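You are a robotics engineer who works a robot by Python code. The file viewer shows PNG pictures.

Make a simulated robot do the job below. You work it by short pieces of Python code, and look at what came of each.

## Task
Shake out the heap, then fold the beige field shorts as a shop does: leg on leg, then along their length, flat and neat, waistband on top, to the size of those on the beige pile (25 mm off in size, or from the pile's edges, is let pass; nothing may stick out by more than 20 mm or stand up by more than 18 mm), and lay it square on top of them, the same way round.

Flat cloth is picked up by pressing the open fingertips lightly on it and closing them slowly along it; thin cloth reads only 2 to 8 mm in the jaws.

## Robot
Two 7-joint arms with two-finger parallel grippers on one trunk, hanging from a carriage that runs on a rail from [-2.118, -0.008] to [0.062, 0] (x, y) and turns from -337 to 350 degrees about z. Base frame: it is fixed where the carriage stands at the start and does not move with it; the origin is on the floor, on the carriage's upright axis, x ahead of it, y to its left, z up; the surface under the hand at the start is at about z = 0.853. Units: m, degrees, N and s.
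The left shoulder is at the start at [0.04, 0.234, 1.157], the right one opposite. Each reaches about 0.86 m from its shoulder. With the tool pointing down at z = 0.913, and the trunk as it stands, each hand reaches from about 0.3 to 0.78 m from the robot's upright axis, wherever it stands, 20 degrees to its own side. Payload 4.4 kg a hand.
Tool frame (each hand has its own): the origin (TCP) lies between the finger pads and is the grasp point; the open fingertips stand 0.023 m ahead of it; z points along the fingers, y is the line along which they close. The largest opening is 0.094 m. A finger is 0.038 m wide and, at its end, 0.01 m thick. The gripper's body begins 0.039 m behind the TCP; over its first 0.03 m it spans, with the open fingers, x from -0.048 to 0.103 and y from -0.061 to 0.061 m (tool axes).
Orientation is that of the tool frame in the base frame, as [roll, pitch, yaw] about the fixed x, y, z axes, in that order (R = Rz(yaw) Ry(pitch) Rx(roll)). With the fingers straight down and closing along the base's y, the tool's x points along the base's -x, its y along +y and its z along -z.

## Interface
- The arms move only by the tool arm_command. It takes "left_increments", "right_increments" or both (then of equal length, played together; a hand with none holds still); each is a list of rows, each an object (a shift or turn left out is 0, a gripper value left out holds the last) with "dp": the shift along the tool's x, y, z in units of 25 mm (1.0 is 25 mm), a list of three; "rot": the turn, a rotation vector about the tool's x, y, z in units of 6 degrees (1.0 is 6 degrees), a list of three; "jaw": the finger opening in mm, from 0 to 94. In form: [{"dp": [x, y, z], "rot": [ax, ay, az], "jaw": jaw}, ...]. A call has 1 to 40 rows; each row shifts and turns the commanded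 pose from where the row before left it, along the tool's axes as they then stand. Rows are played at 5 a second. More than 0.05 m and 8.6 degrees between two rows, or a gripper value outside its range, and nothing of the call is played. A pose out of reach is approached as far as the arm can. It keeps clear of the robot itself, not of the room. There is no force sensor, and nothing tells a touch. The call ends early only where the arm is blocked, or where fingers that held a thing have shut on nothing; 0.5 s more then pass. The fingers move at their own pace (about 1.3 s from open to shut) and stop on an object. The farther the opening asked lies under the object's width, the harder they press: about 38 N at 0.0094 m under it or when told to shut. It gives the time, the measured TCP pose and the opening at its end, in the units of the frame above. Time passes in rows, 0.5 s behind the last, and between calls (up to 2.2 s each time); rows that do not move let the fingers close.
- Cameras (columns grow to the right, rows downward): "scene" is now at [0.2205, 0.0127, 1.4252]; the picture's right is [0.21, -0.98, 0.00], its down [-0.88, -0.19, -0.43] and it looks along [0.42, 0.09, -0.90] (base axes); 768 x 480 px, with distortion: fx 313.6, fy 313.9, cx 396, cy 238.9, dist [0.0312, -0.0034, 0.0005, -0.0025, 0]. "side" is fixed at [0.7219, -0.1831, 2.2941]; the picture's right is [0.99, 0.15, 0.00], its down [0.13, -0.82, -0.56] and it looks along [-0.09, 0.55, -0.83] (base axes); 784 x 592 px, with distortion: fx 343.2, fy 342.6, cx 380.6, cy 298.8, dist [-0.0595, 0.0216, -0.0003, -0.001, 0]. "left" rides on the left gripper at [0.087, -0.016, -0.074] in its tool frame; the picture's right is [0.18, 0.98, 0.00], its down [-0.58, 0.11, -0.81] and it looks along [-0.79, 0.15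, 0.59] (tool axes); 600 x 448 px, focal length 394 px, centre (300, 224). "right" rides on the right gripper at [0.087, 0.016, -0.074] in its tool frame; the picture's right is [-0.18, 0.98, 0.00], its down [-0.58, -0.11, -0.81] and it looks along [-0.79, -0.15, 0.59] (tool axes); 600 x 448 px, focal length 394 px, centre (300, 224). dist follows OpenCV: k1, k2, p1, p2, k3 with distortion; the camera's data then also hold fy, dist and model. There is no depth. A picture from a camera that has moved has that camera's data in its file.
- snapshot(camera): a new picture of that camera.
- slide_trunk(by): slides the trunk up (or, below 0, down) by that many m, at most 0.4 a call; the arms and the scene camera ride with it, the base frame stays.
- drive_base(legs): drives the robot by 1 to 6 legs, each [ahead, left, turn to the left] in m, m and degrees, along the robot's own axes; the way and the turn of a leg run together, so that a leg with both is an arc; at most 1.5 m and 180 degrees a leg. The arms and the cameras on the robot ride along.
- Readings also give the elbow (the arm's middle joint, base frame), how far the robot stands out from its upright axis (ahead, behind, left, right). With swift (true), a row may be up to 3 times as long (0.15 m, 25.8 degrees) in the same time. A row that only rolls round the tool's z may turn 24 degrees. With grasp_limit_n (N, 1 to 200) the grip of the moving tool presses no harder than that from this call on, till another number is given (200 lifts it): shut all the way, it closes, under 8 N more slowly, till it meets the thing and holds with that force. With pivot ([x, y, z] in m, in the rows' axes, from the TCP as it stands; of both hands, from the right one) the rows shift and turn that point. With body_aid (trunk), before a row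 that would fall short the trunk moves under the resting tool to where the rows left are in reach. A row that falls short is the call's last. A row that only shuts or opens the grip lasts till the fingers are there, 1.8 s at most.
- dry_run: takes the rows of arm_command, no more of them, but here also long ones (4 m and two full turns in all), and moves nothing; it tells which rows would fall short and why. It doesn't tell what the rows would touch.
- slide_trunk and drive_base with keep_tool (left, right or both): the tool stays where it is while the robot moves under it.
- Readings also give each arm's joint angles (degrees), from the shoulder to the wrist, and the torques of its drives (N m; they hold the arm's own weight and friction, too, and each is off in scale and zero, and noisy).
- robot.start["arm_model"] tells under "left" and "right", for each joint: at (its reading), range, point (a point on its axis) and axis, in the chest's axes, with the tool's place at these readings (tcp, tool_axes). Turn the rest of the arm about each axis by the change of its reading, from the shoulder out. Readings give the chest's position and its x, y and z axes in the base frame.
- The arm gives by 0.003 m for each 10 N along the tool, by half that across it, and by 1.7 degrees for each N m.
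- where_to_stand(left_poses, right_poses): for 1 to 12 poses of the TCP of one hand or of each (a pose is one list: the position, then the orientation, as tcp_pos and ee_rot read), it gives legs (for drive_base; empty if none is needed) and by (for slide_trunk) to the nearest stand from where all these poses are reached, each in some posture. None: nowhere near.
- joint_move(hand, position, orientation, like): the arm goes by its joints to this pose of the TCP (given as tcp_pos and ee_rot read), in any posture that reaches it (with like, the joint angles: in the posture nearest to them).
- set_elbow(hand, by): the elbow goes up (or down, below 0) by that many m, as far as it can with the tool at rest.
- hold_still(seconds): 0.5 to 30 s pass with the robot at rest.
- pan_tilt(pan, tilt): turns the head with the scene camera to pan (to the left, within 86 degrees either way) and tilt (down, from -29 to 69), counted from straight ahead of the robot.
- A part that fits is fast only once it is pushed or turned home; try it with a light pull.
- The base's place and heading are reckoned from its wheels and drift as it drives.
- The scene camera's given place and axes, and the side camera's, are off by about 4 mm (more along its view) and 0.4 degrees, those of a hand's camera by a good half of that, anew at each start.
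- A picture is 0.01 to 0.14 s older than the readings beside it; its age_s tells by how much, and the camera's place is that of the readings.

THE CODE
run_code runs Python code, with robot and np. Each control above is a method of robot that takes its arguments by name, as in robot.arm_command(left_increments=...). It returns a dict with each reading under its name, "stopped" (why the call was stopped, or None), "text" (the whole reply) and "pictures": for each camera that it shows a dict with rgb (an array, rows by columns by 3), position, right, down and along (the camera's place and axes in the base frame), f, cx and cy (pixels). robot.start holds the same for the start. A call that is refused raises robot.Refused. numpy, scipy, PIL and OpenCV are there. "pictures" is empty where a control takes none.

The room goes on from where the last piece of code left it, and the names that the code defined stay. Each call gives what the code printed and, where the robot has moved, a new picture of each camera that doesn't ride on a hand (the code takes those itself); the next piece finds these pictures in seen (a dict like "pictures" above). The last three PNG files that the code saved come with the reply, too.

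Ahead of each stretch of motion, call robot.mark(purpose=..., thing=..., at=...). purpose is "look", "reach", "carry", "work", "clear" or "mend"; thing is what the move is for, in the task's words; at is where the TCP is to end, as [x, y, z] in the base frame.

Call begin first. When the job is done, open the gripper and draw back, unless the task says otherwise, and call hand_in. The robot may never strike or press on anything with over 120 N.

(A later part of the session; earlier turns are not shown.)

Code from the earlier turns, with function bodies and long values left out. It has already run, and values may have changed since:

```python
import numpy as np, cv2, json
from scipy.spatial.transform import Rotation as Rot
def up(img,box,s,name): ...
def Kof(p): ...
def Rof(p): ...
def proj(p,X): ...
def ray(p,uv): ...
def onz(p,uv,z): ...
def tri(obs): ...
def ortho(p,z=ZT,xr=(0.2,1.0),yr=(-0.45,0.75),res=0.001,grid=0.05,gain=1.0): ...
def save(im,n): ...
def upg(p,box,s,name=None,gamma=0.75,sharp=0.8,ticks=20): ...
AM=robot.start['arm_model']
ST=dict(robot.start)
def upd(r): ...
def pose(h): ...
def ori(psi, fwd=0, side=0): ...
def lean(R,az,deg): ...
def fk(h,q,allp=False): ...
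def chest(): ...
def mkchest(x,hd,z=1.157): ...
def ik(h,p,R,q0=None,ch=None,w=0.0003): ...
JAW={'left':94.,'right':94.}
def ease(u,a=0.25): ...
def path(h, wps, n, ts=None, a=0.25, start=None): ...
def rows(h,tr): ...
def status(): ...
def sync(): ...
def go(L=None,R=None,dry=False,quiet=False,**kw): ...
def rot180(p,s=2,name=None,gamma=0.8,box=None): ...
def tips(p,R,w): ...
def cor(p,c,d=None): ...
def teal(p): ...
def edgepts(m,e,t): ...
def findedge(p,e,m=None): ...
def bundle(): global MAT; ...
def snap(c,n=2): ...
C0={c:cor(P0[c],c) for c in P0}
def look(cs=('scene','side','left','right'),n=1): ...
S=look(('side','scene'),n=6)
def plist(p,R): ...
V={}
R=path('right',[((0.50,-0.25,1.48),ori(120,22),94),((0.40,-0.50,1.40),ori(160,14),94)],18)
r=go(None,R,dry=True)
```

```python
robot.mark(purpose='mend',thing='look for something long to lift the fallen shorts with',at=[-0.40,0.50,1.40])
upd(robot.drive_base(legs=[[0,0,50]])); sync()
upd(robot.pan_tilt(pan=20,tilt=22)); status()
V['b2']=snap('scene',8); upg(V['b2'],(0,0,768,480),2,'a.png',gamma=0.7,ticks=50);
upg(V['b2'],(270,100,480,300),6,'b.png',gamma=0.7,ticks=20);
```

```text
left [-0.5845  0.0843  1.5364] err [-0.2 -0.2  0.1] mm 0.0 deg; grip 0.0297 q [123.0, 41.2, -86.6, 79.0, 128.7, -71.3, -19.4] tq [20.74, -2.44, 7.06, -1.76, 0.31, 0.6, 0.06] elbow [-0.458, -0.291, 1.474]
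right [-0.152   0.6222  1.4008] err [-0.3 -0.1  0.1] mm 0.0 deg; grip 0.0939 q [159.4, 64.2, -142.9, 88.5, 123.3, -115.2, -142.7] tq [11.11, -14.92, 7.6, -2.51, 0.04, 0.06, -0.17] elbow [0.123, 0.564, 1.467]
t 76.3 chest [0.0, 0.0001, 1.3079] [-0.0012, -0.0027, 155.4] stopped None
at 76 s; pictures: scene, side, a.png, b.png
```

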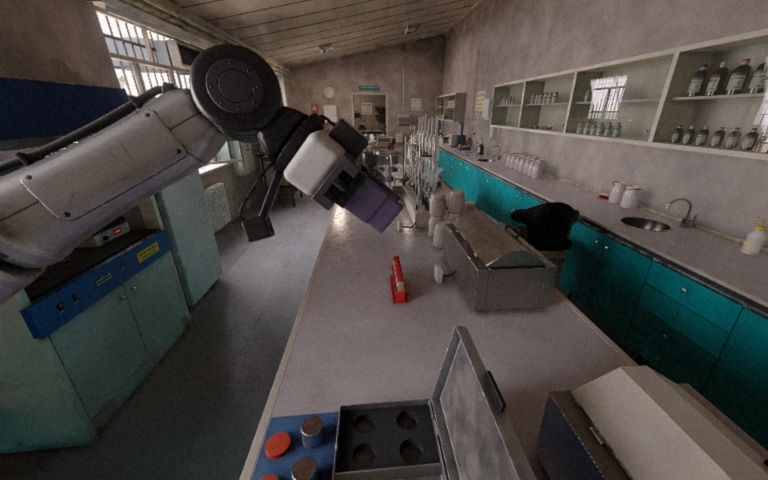

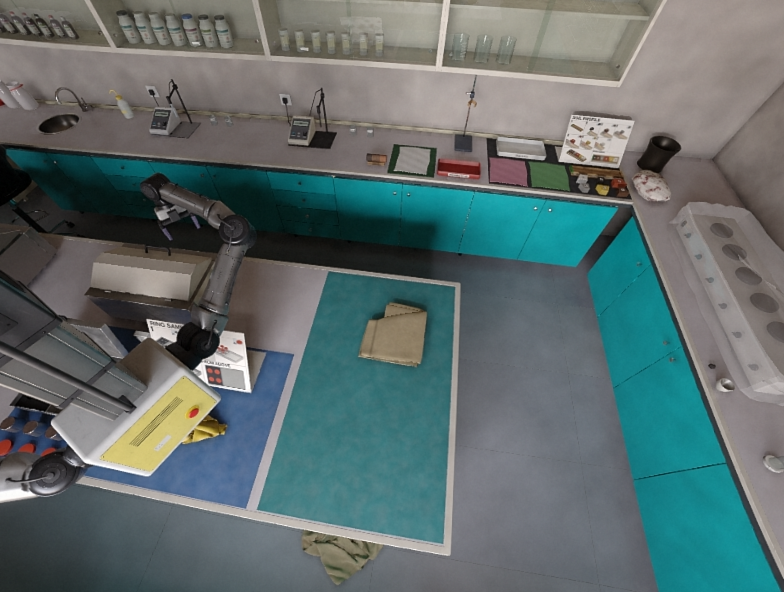

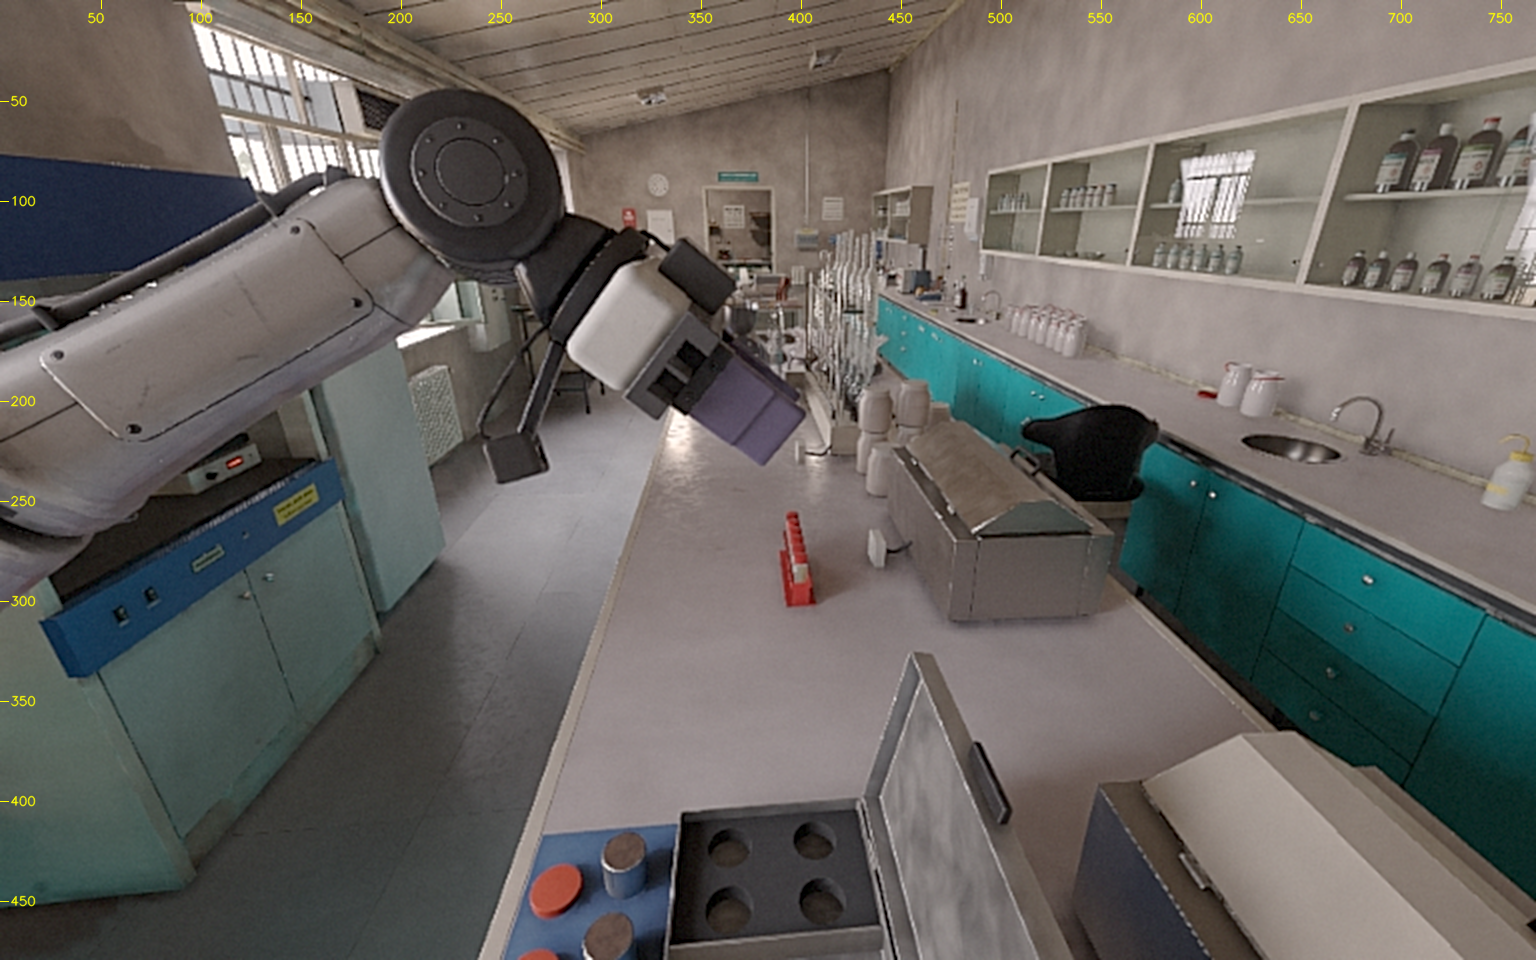

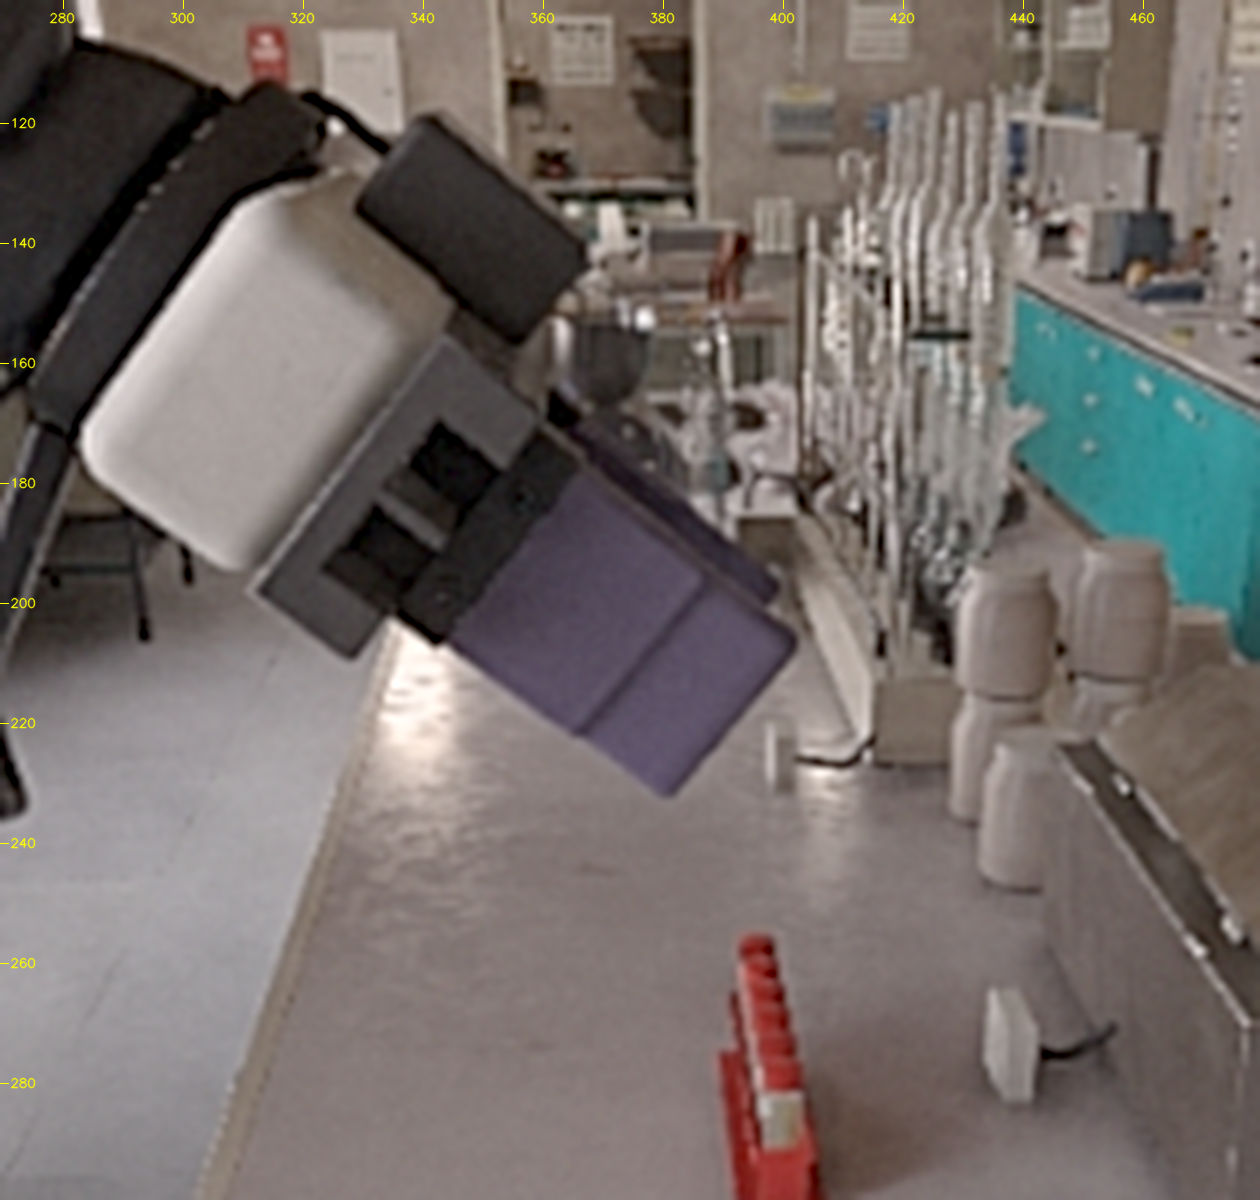

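```python
robot.mark(purpose='mend',thing='look at the fallen shorts',at=[0.42,-0.60,0.98])
upd(robot.drive_base(legs=[[0,0,-150]])); sync(); status()
R=path('right',[((0.44,-0.56,1.2),ori(125,0)),((0.42,-0.60,0.98),ori(90,-12))],16)
r=go(None,R,dry=True); print(ik('right',R[-1][0],R[-1][1]))
if 'every row' in r['text']:
    go(None,R)
    V['h2']=snap('right',4); upg(V['h2'],(0,0,600,300),2.5,'r.png',gamma=0.7,sharp=0.4,ticks=50)
```

```text
left [0.5454 0.2265 1.5364] err [0. 0. 0.] mm 0.0 deg; grip 0.0297 q [123.0, 41.2, -86.6, 79.0, 128.7, -71.3, -19.4] tq [20.17, -3.13, 7.11, -1.34, 0.34, 0.64, 0.15] elbow [0.245, 0.485, 1.474]
right [ 0.4486 -0.4569  1.4008] err [0. 0. 0.] mm 0.0 deg; grip 0.0939 q [159.4, 64.2, -142.9, 88.5, 123.3, -115.2, -142.7] tq [11.29, -15.29, 7.47, -2.66, 0.07, 0.07, -0.16] elbow [0.183, -0.548, 1.467]
t 82.7 chest [0.0, 0.0001, 1.3079] [-0.0002, -0.002, 5.7] stopped None
right 16 rows; max step mm 40.1 deg 6.8
every row is in reach
(array([ 116.03238124,   88.86344979, -144.85599219,   95.23643975,
         74.69271557,  -64.47735641,  -71.51111677]), np.float64(4.5270095345897135e-07), np.float64(0.0))
left [0.5452 0.2266 1.5367] err [-0.2  0.1  0.3] mm 0.1 deg; grip 0.0297 q [123.1, 41.1, -86.5, 78.8, 128.8, -71.4, -19.4] tq [20.13, -2.65, 7.09, -1.41, 0.34, 0.71, 0.16] elbow [0.245, 0.484, 1.474]
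right [ 0.4197 -0.5996  0.9799] err [-0.3  0.4 -0.1] mm 0.1 deg; grip 0.0939 q [107.9, 89.3, -136.2, 95.4, 74.5, -65.0, -71.7] tq [9.06, -6.34, 7.59, 0.74, -0.26, 0.21, -0.2] elbow [0.133, -0.598, 1.293]
t 86.3 chest [0.0001, 0.0002, 1.3069] [-0.0002, -0.002, 5.8] stopped None
at 86 s; pictures: scene, side, r.png
```

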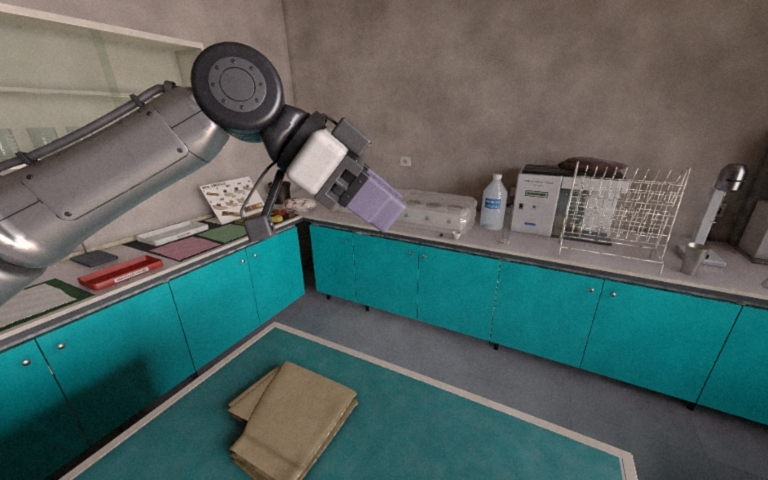

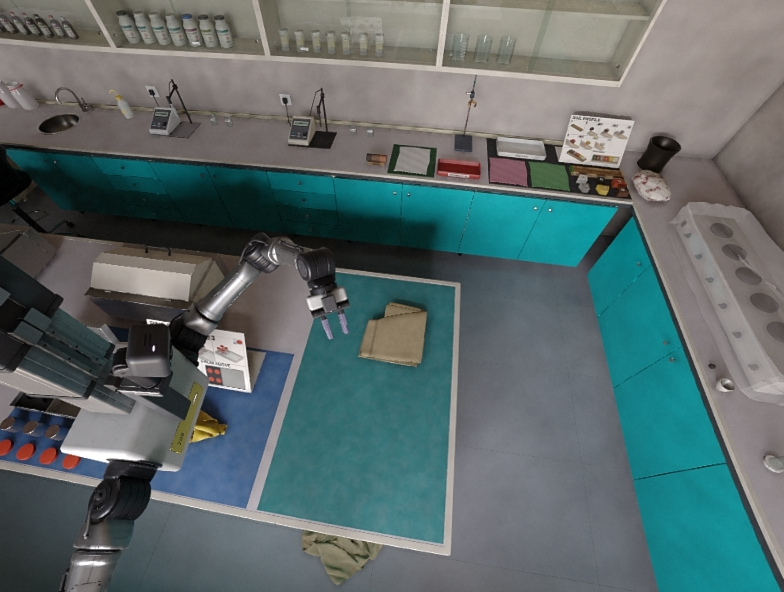

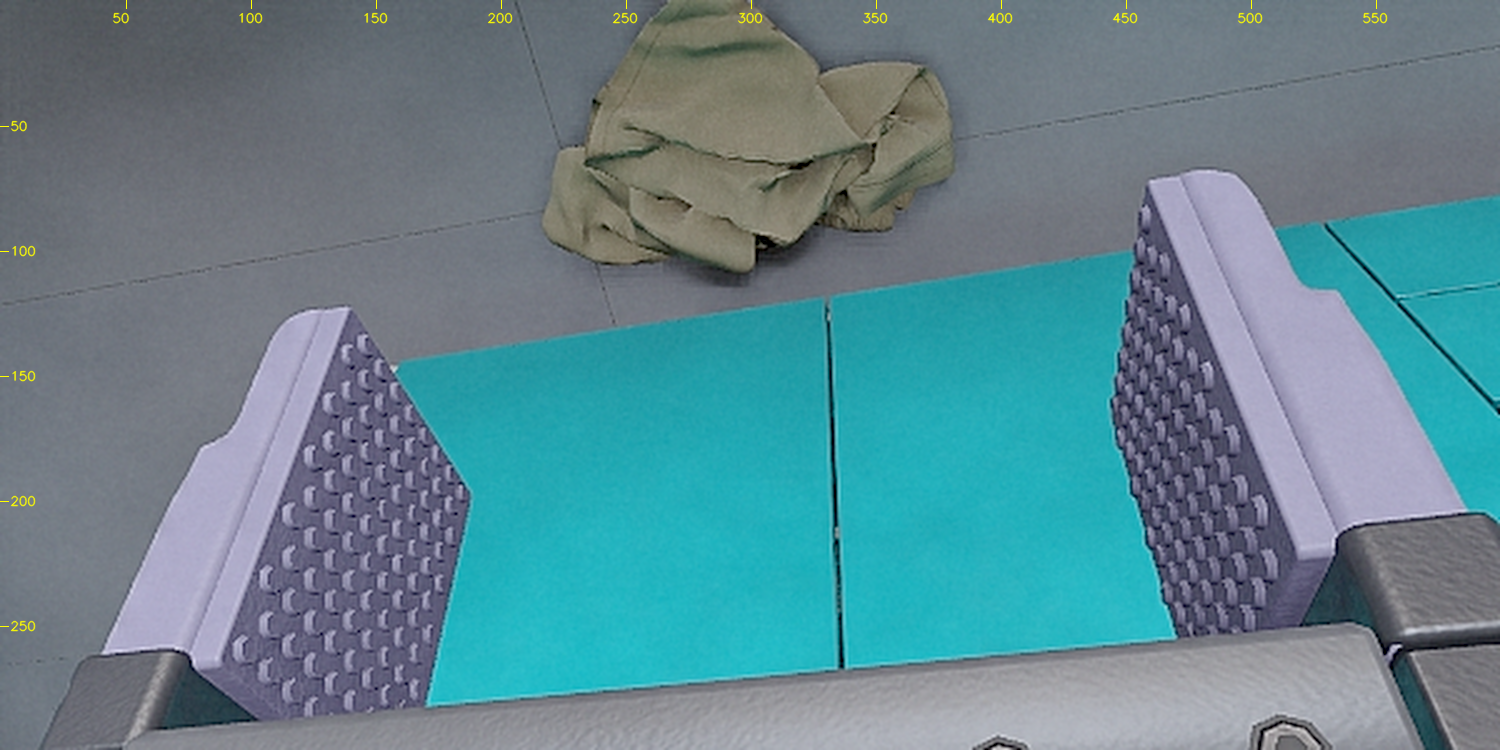

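```python
for a,b in [((369,27),(304,549)),((329,30),(321,555)),((349,57),(316,541.5)),((234,66),(368,556))]:
    print(tri([(V['h2'],a),(S['side'],b)]))
v=ray(V['h2'],[(331,119)])[0]; print('cabinet bottom',V['h2']['position']+v*(-0.212-V['h2']['position'][1])/v[1])
# lowest fingertip height over the floor, with the upper arm 6 cm clear of the table's edge
def lowest(x,y,zc):
    best=9
    for hd in np.radians(np.arange(-10,41,5)):
        s=np.array([0.062+0.04*np.cos(hd)+0.234*np.sin(hd),0.04*np.sin(hd)-0.234*np.cos(hd),zc])
        az,el=np.meshgrid(np.radians(np.arange(-180,180,3)),np.radians(np.arange(20,90,1)))
        d=np.stack([np.cos(el)*np.cos(az),np.cos(el)*np.sin(az),-np.sin(el)],-1).reshape(-1,3)
        pts=s+d[:,None,:]*np.linspace(0,0.376,20)[None,:,None]
        cl=np.hypot(np.maximum(-0.232-pts[...,1],0),np.maximum(pts[...,2]-0.853,0)).min(1)
        e=(s+0.376*d)[cl>0.055]; h2=0.512**2-(e[:,0]-x)**2-(e[:,1]-y)**2
        if (h2>0).any(): best=min(best,(e[h2>0,2]-np.sqrt(h2[h2>0])).min())
    return round(best,3)
for zc in (1.01,1.04): print(zc,[(p,lowest(*p,zc)) for p in [(0.31,-0.36),(0.45,-0.38),(0.54,-0.47),(0.13,-0.45)]])
ch=mkchest(0,115,1.307); Rs=ori(180,0,30.5); print(Rs.apply([0,0,1]))
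print(ik('right',(-0.11,0.359,1.112),Rs,q0=AM['right']['at'],ch=ch))
```

```text
(array([ 0.328381  , -0.35359974, -0.00569534]), [array([-0.1, -0. ]), array([-0., -0.])])
(array([ 0.42821726, -0.36488542, -0.0014432 ]), [array([-0., -0.]), array([-0., -0.])])
(array([ 0.38876349, -0.30562359,  0.03962226]), [array([-1.2, -0.2]), array([-0.5, -0.3])])
(array([ 0.68389163, -0.32783949,  0.02985171]), [array([0.5, 0.2]), array([0.2, 0.2])])
cabinet bottom [ 0.44633516 -0.212       0.17563708]
1.01 [((0.31, -0.36), np.float64(0.167)), ((0.45, -0.38), np.float64(0.207)), ((0.54, -0.47), np.float64(0.254)), ((0.13, -0.45), np.float64(0.152))]
1.04 [((0.31, -0.36), np.float64(0.19)), ((0.45, -0.38), np.float64(0.228)), ((0.54, -0.47), np.float64(0.275)), ((0.13, -0.45), np.float64(0.18))]
[-6.21555232e-17 -5.07538363e-01 -8.61629160e-01]
(array([ 87.08329885,  31.55471468, -95.8270787 , 113.94298928,
       114.57487423, -76.12703884,  12.5739795 ]), np.float64(2.091294755556415e-07), np.float64(0.0))
at 86 s; pictures: none, as the robot has not moved
```

```python
Z=Rot.from_euler('z',5.8-115,degrees=True)
pre=np.array([-0.11,0.359,1.112])-0.11*Rs.apply([0,0,1])
R=path('right',[((0.46,-0.42,1.14),ori(80,-5,10),70),(Z.apply(pre),Z*Rs,44)],18)
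r=go(None,R,dry=True); print(pre,Z.apply(pre))
if 'every row' in r['text']:
    robot.mark(purpose='mend',thing='card stand, as a scoop for the fallen shorts',at=list(pre))
    go(None,R,quiet=True)
    upd(robot.drive_base(legs=[[0,0,109.2]])); sync(); status()
    upd(robot.pan_tilt(pan=-5,tilt=60))
    S=look(('right','scene','side'),2)
    upg(S['right'],(0,0,600,300),2.5,'r.png',gamma=0.9,sharp=0.4,ticks=50)
```

```text
right 18 rows; max step mm 48.9 deg 3.1
every row is in reach
[-0.11        0.41482922  1.20677921] [ 0.42793024 -0.03254209  1.20677921]
left [-0.3909  0.4428  1.5364] err [0. 0. 0.] mm 0.0 deg; grip 0.0297 q [123.1, 41.1, -86.5, 78.9, 128.8, -71.4, -19.4] tq [20.8, -3.1, 6.64, -2.03, 0.36, 0.54, 0.13] elbow [-0.538, 0.075, 1.474]
right [-0.1078  0.4156  1.2072] err [0. 0. 0.] mm 0.0 deg; grip 0.044 q [105.6, 31.8, -103.8, 105.5, 132.1, -79.6, 0.8] tq [17.75, -1.79, 8.23, -0.9, 0.46, 0.22, -0.13] elbow [0.217, 0.501, 1.39]
t 95.2 chest [-0.0002, 0.0002, 1.3071] [0.0002, 0.0034, 114.8] stopped None
at 97 s; pictures: scene, side, r.png
```

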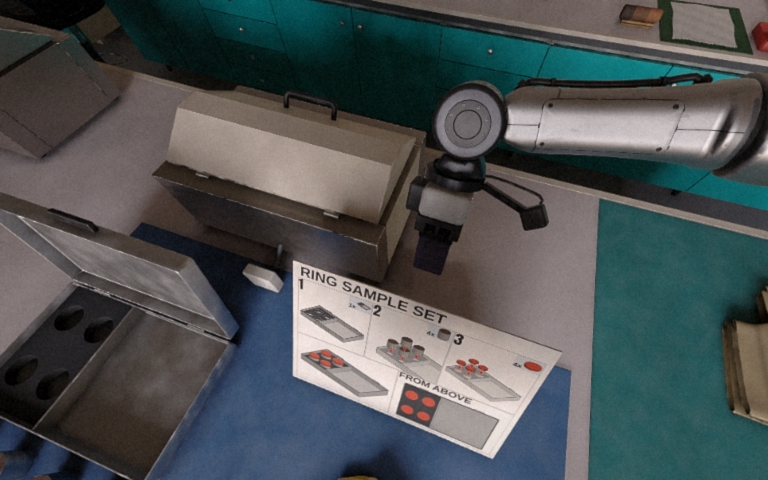

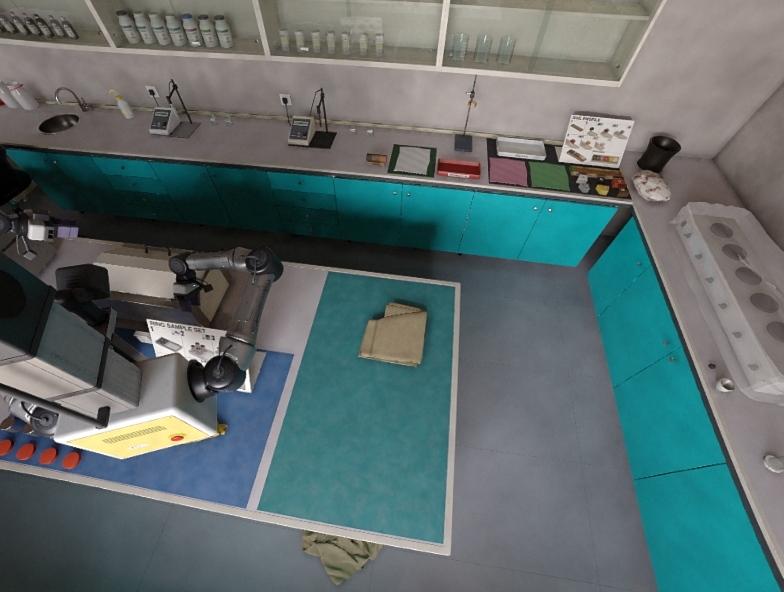

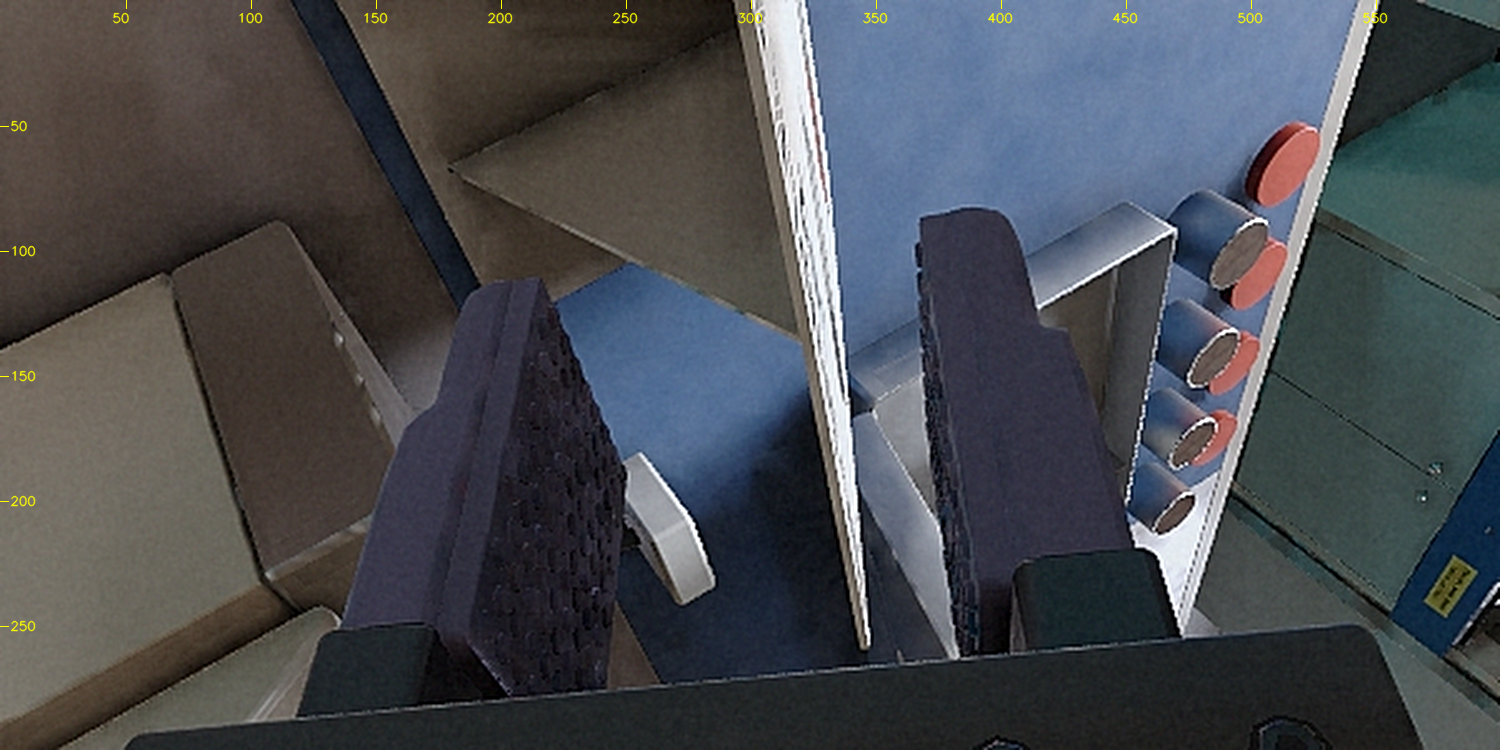

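```python
def onx(p,uv,x):
    v=ray(p,uv); return p['position']+v*((x-p['position'][0])/v[:,0])[:,None]
print('rib',onx(S['right'],[(180,67),(318,134)],-0.111))
print('top left',tri([(S['right'],(345.5,259)),(S['scene'],(293.5,261.5))]))
print('top edge',onz(S['right'],[(297,0),(320,130),(345,255)],1.118))
print('top edge scene',onz(S['scene'],[(293.5,261.5),(560,350)],1.118), onz(S['scene'],[(293,376),(493,458)],0.857))
```

```text
rib [[-0.111       0.41970231  1.10141451]
 [-0.111       0.39584871  1.18302547]]
top left (array([-0.3239583 ,  0.36119008,  1.11324355]), [array([ 0.3, -0.8]), array([-0.1, -0.5])])
top edge [[-0.09851017  0.36395287  1.118     ]
 [-0.17037953  0.36473972  1.118     ]
 [-0.30974632  0.36359611  1.118     ]]
top edge scene [[-0.32104741  0.35894553  1.118     ]
 [ 0.09663216  0.3640777   1.118     ]] [[-0.32160927  0.208872    0.857     ]
 [ 0.10127682  0.21154249  0.857     ]]
at 97 s; pictures: none, as the robot has not moved
```

```python
g=np.array([-0.111,0.3598,1.109])
robot.mark(purpose='mend',thing='card stand, as a scoop for the fallen shorts',at=list(g))
go(None,path('right',[(g,Rs,34)],8),quiet=True)
if not ST['stopped']:
    go(None,path('right',[(None,None,0)],5,a=0),grasp_limit_n=12)
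    A=look(('right','scene'),3)
    go(None,path('right',[(g+[0,0,0.006],)],3))
    B=look(('right','scene'),3)
    save(np.hstack([A['right']['rgb'][:300],B['right']['rgb'][:300]]),'r.png')
    def shift(a,b,box):
        x0,y0,x1,y1=box; f=lambda p:cv2.cvtColor(p['rgb'],cv2.COLOR_RGB2GRAY)[y0:y1,x0:x1].astype(np.float32)
        return np.round(cv2.phaseCorrelate(f(a),f(b),cv2.createHanningWindow((x1-x0,y1-y0),cv2.CV_32F))[0],2)
    for box in[(285,255,365,335),(390,370,510,465),(60,220,200,330)]: print(box,shift(S['scene'],A['scene'],box),shift(A['scene'],B['scene'],box))
    print('a 6 mm lift would show as',proj(B['scene'],[-0.3,0.35,1.106])-proj(B['scene'],[-0.3,0.35,1.1]))
```

```text
left [-0.3904  0.4434  1.5365] err [0.5 0.6 0.1] mm 0.0 deg; grip 0.0297 q [123.1, 41.1, -86.5, 78.8, 128.8, -71.4, -19.4] tq [20.38, -2.59, 6.62, -1.33, 0.36, 0.57, 0.1] elbow [-0.537, 0.076, 1.474]
right [-0.1101  0.3603  1.1097] err [0.9 0.5 0.7] mm 0.2 deg; grip 0.0029 q [98.0, 28.9, -109.5, 113.4, 122.2, -66.5, 6.5] tq [17.25, -1.46, 7.25, 0.84, 0.33, 0.26, -0.01] elbow [0.195, 0.508, 1.3441]
t 101.0 chest [-0.0, 0.0003, 1.3069] [0.0002, 0.0034, 114.8] stopped None
left [-0.3903  0.4432  1.5364] err [0.6 0.4 0. ] mm 0.1 deg; grip 0.0297 q [123.1, 41.1, -86.5, 78.8, 128.8, -71.4, -19.4] tq [20.83, -3.13, 7.27, -1.59, 0.32, 0.61, 0.12] elbow [-0.537, 0.076, 1.474]
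right [-0.1097  0.3597  1.1139] err [ 1.3 -0.1 -1.1] mm 0.5 deg; grip 0.0029 q [98.5, 29.0, -109.2, 113.7, 122.3, -66.7, 6.9] tq [18.23, -0.83, 9.02, 0.4, 0.91, 0.19, -0.19] elbow [0.196, 0.508, 1.347]
t 102.0 chest [0.0001, 0.0002, 1.3069] [0.0002, 0.0034, 114.8] stopped None
(285, 255, 365, 335) [ 0.48 -1.05] [-0.3  -0.84]
(390, 370, 510, 465) [ 0.05 -0.52] [ 0.8  -0.12]
(60, 220, 200, 330) [-0.18 -0.17] [-0.2  -0.15]
a 6 mm lift would show as [[-0.93644003 -1.45980398]]
at 102 s; pictures: scene, side, r.png
```

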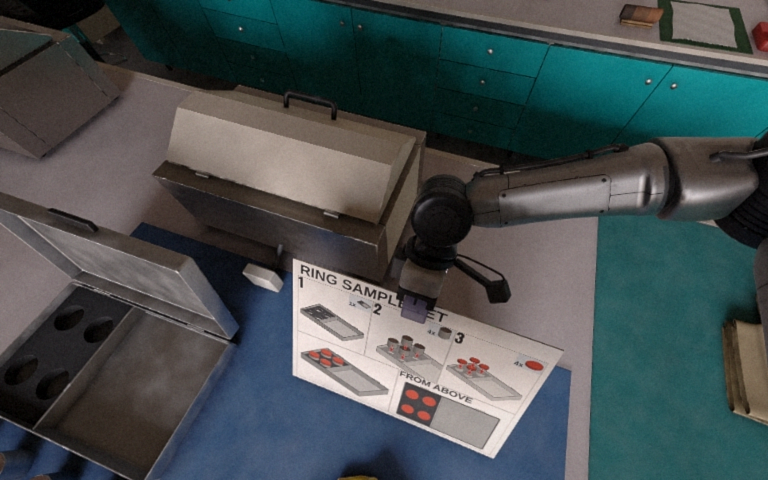

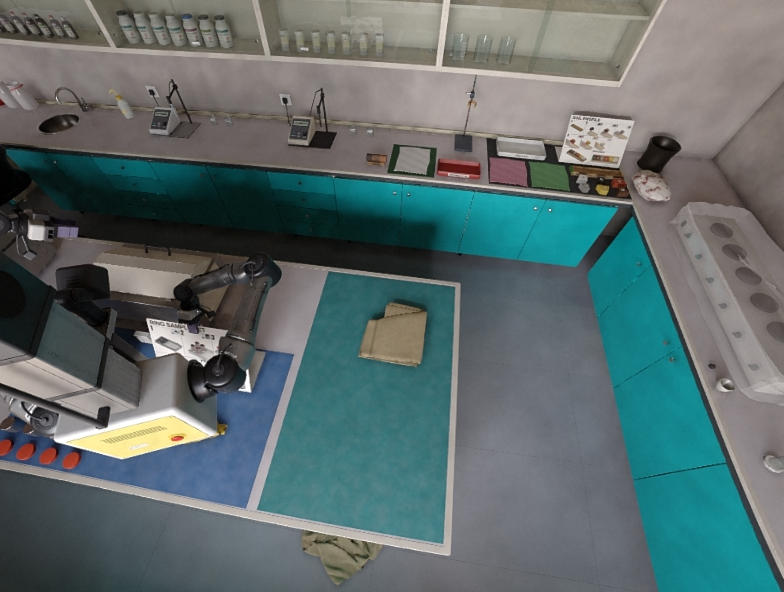

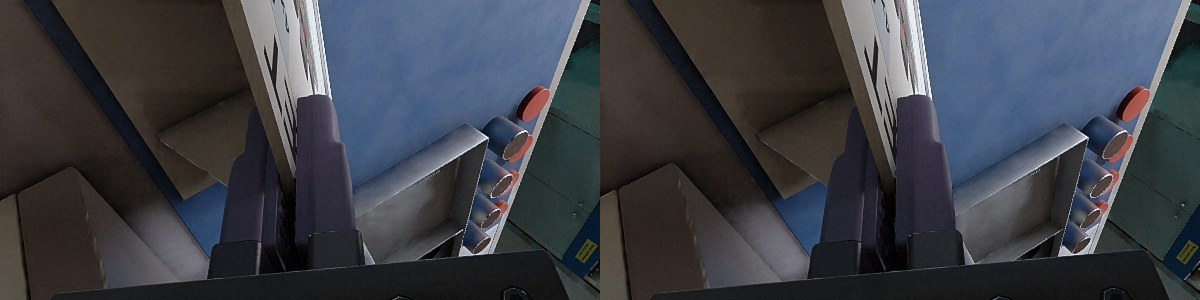

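```python
for box in[(150,90,235,205),(225,0,300,100),(480,80,560,250),(330,120,490,230)]: print(box,shift(A['right'],B['right'],box))
ims=[np.vstack([upg(q['scene'],b,8,ticks=10) for b in[(275,250,325,280),(275,360,325,390),(470,435,520,465),(530,335,580,365)]]) for q in(S,A,B)]
save(np.hstack(ims),'a.png')
```

```text
(150, 90, 235, 205) [ 0.14 -0.63]
(225, 0, 300, 100) [ 0.7  -0.26]
(480, 80, 560, 250) [ 0.05 -0.1 ]
(330, 120, 490, 230) [-0.38 -0.7 ]
at 102 s; pictures: a.png
```

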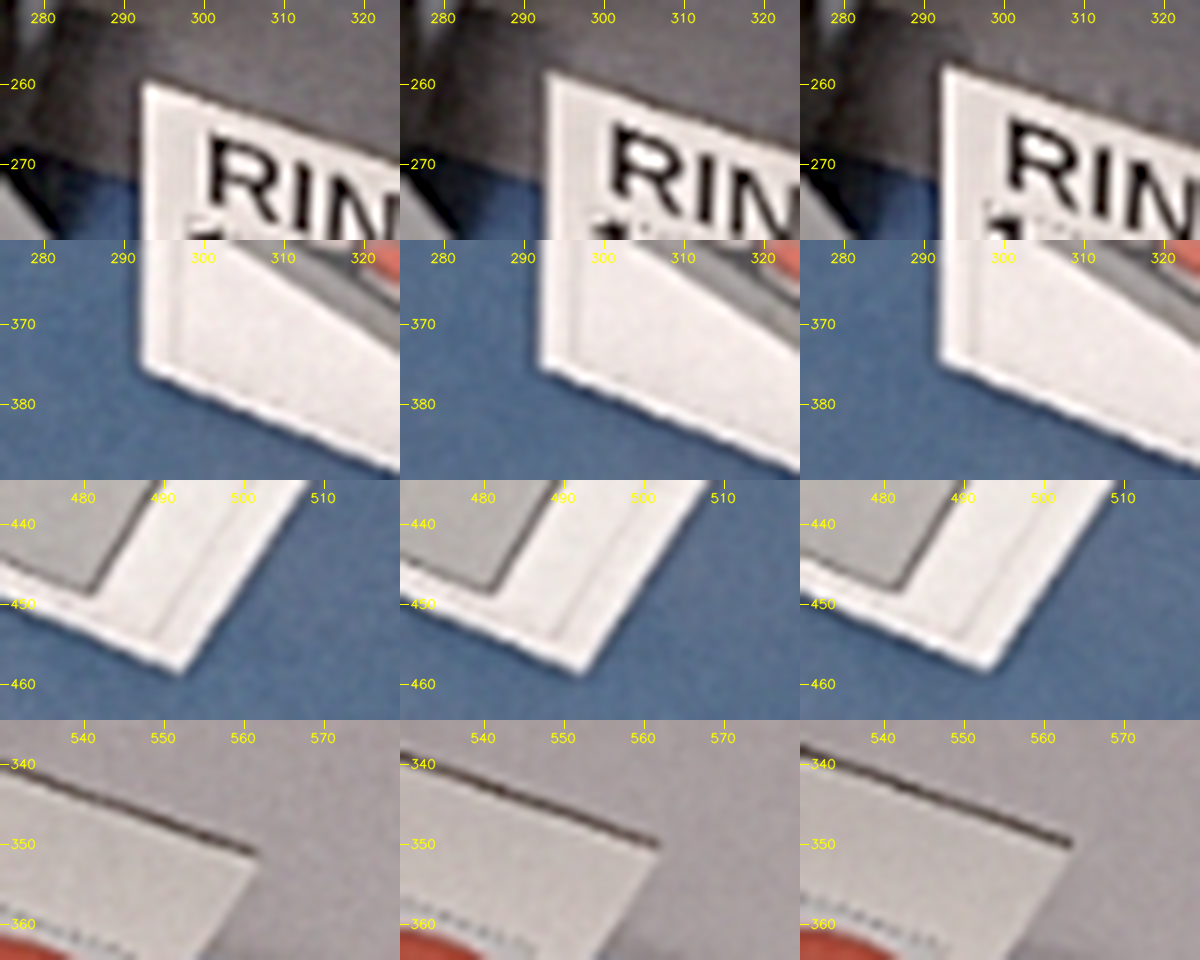

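```python
SIGN_HOME=(g.copy(),Rs)
upg(S['right'],(100,0,350,160),5,'a.png',gamma=0.55,sharp=0.4,ticks=20)
upg(V['h1'],(130,215,270,320),7,'b.png',gamma=0.9,sharp=0.4,ticks=20)
# arm skeleton over the side picture taken with the right arm out
def skel(h,q,ch):
    T,Rt,pts=fk(h,q,True); return (np.vstack([pts,T])@ch[1].T+ch[0])
im=upg(V['r'],(0,0,768,480),2,gamma=0.7,ticks=50)
sk=skel('right',[122.4,7.4,-81.3,49.1,127.0,-92.9,-31.6],mkchest(0,0.1,1.3071))
def draw(im,p,sk,s,o=(0,0),rs=(0.04,0.05,0.06,0.07)):
    pts=[sk[1],sk[2],sk[1]*0.5+sk[3]*0.5,sk[3]]
    for X in pts:
        v=X-p['position']; v/=np.linalg.norm(v); a=np.cross(v,[0.1,0.2,1]); a/=np.linalg.norm(a); b=np.cross(v,a); t=np.linspace(0,6.3,60)
        for r in rs:
            uv=(proj(p,X+r*(np.outer(np.cos(t),a)+np.outer(np.sin(t),b)))-o+0.5)*s
            cv2.polylines(im,[uv.astype(np.int32)],False,(255,0,0) if r in(0.04,0.06) else (255,255,0),1)
draw(im,V['r'],sk,2); save(im,'c.png')
print(np.round(sk,3))
```

```text
[[ 0.04  -0.161  1.307]
 [ 0.04  -0.234  1.307]
 [ 0.135 -0.249  1.367]
 [ 0.355 -0.251  1.512]
 [ 0.433 -0.206  1.572]
 [ 0.559 -0.06   1.682]
 [ 0.561 -0.031  1.636]
 [ 0.565  0.026  1.545]]
at 102 s; pictures: a.png, b.png, c.png
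```

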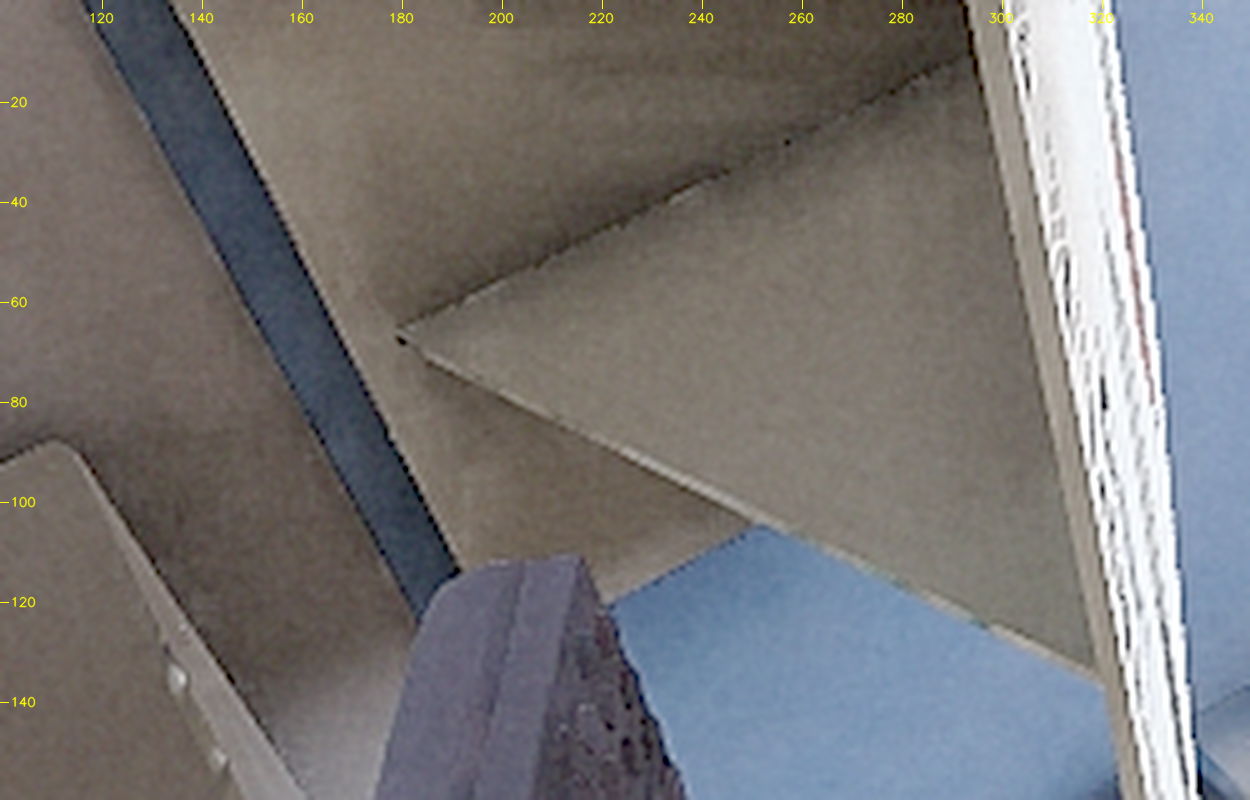

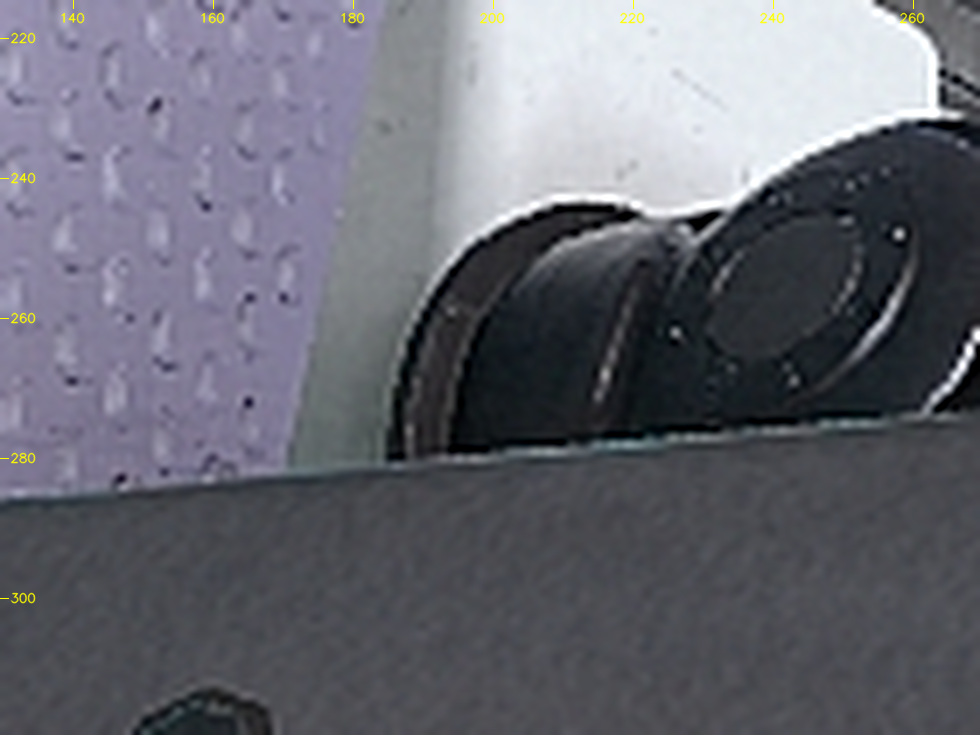

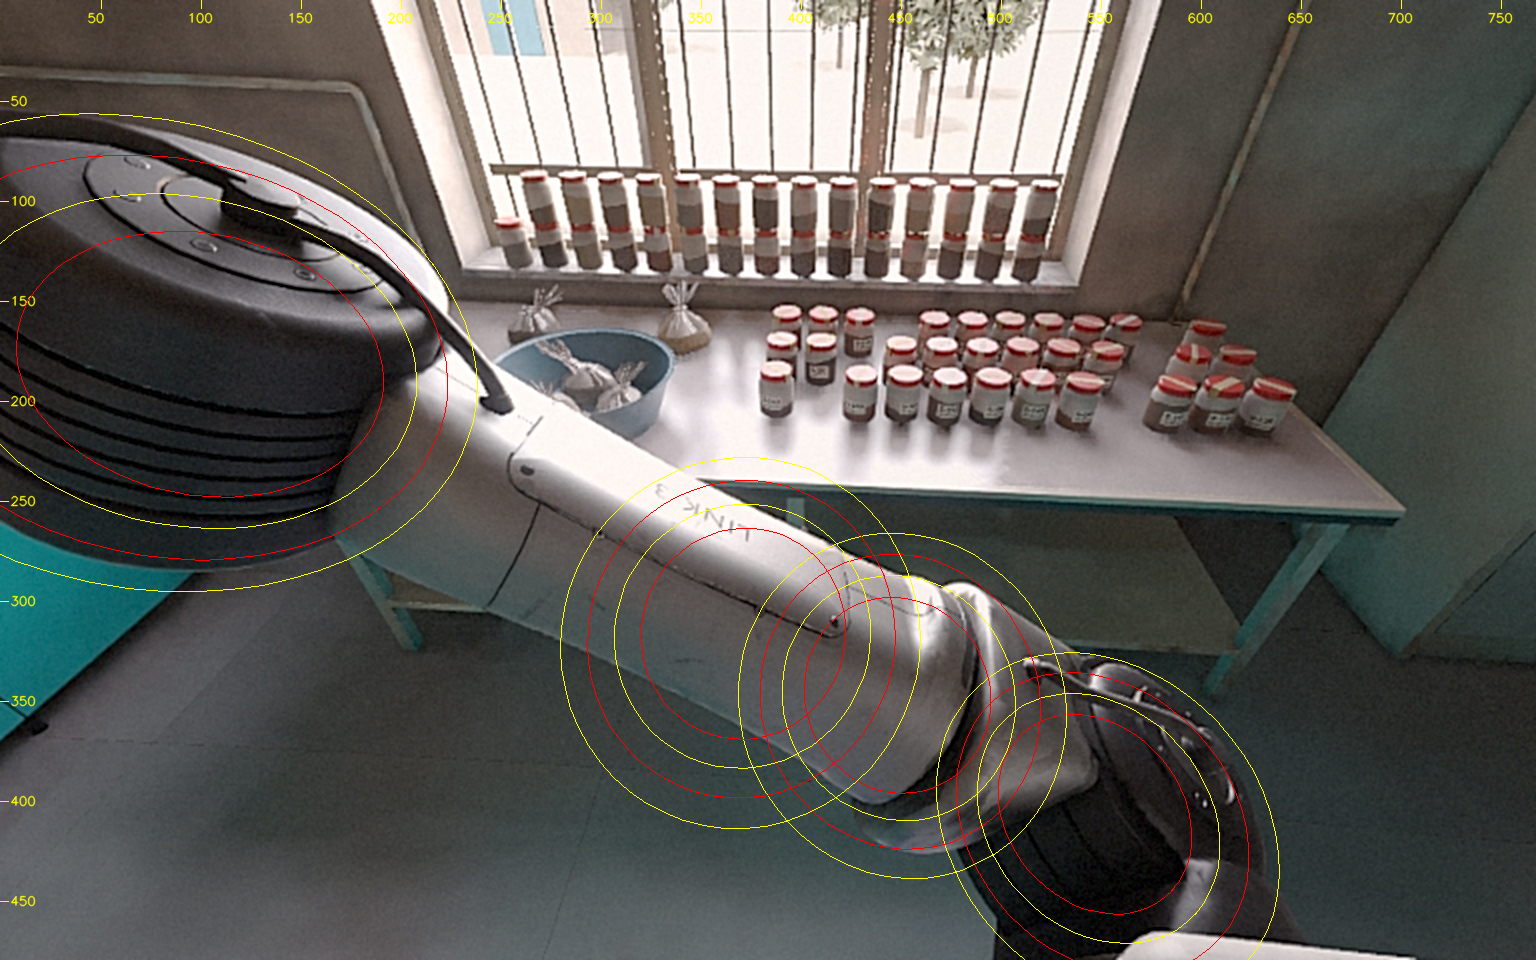

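```python
print('foot back edge',onz(S['right'],[(135,0),(191,112)],0.856))
print('foot side',onz(S['right'],[(222,120),(251,105)],0.856))
print('gusset foot',onz(S['right'],[(179,66),(292,11)],0.856))
gx=onz(S['right'],[(179,66)],0.856)[0,0]; print('gusset slope',onx(S['right'],[(179,67),(319,135)],gx))
print('foot far corner',tri([(S['right'],(194,117)),(A['right'],(184,199))]))
upg(V['h1'],(130,85,270,165),9,'b.png',gamma=0.9,sharp=0.4,ticks=10)
V['s1']=snap('side',4)
upg(A['right'],(130,90,260,210),8,'a.png',gamma=0.5,sharp=0.4,ticks=10);
```

```text
foot back edge [[-0.16145915  0.40362045  0.856     ]
 [-0.2901902   0.40397908  0.856     ]]
foot side [[-0.31972273  0.3737901   0.856     ]
 [-0.31979194  0.33185212  0.856     ]]
gusset foot [[-0.23462552  0.3932512   0.856     ]
 [-0.23419598  0.25011104  0.856     ]]
gusset slope [[-0.23462552  0.39392466  0.85792184]
 [-0.23462552  0.33662165  1.05355896]]
foot far corner (array([-0.26658077,  0.40373884,  0.90919436]), [array([4.9, 0.8]), array([-5.9, -0.7])])
at 102 s; pictures: b.png, a.png
```

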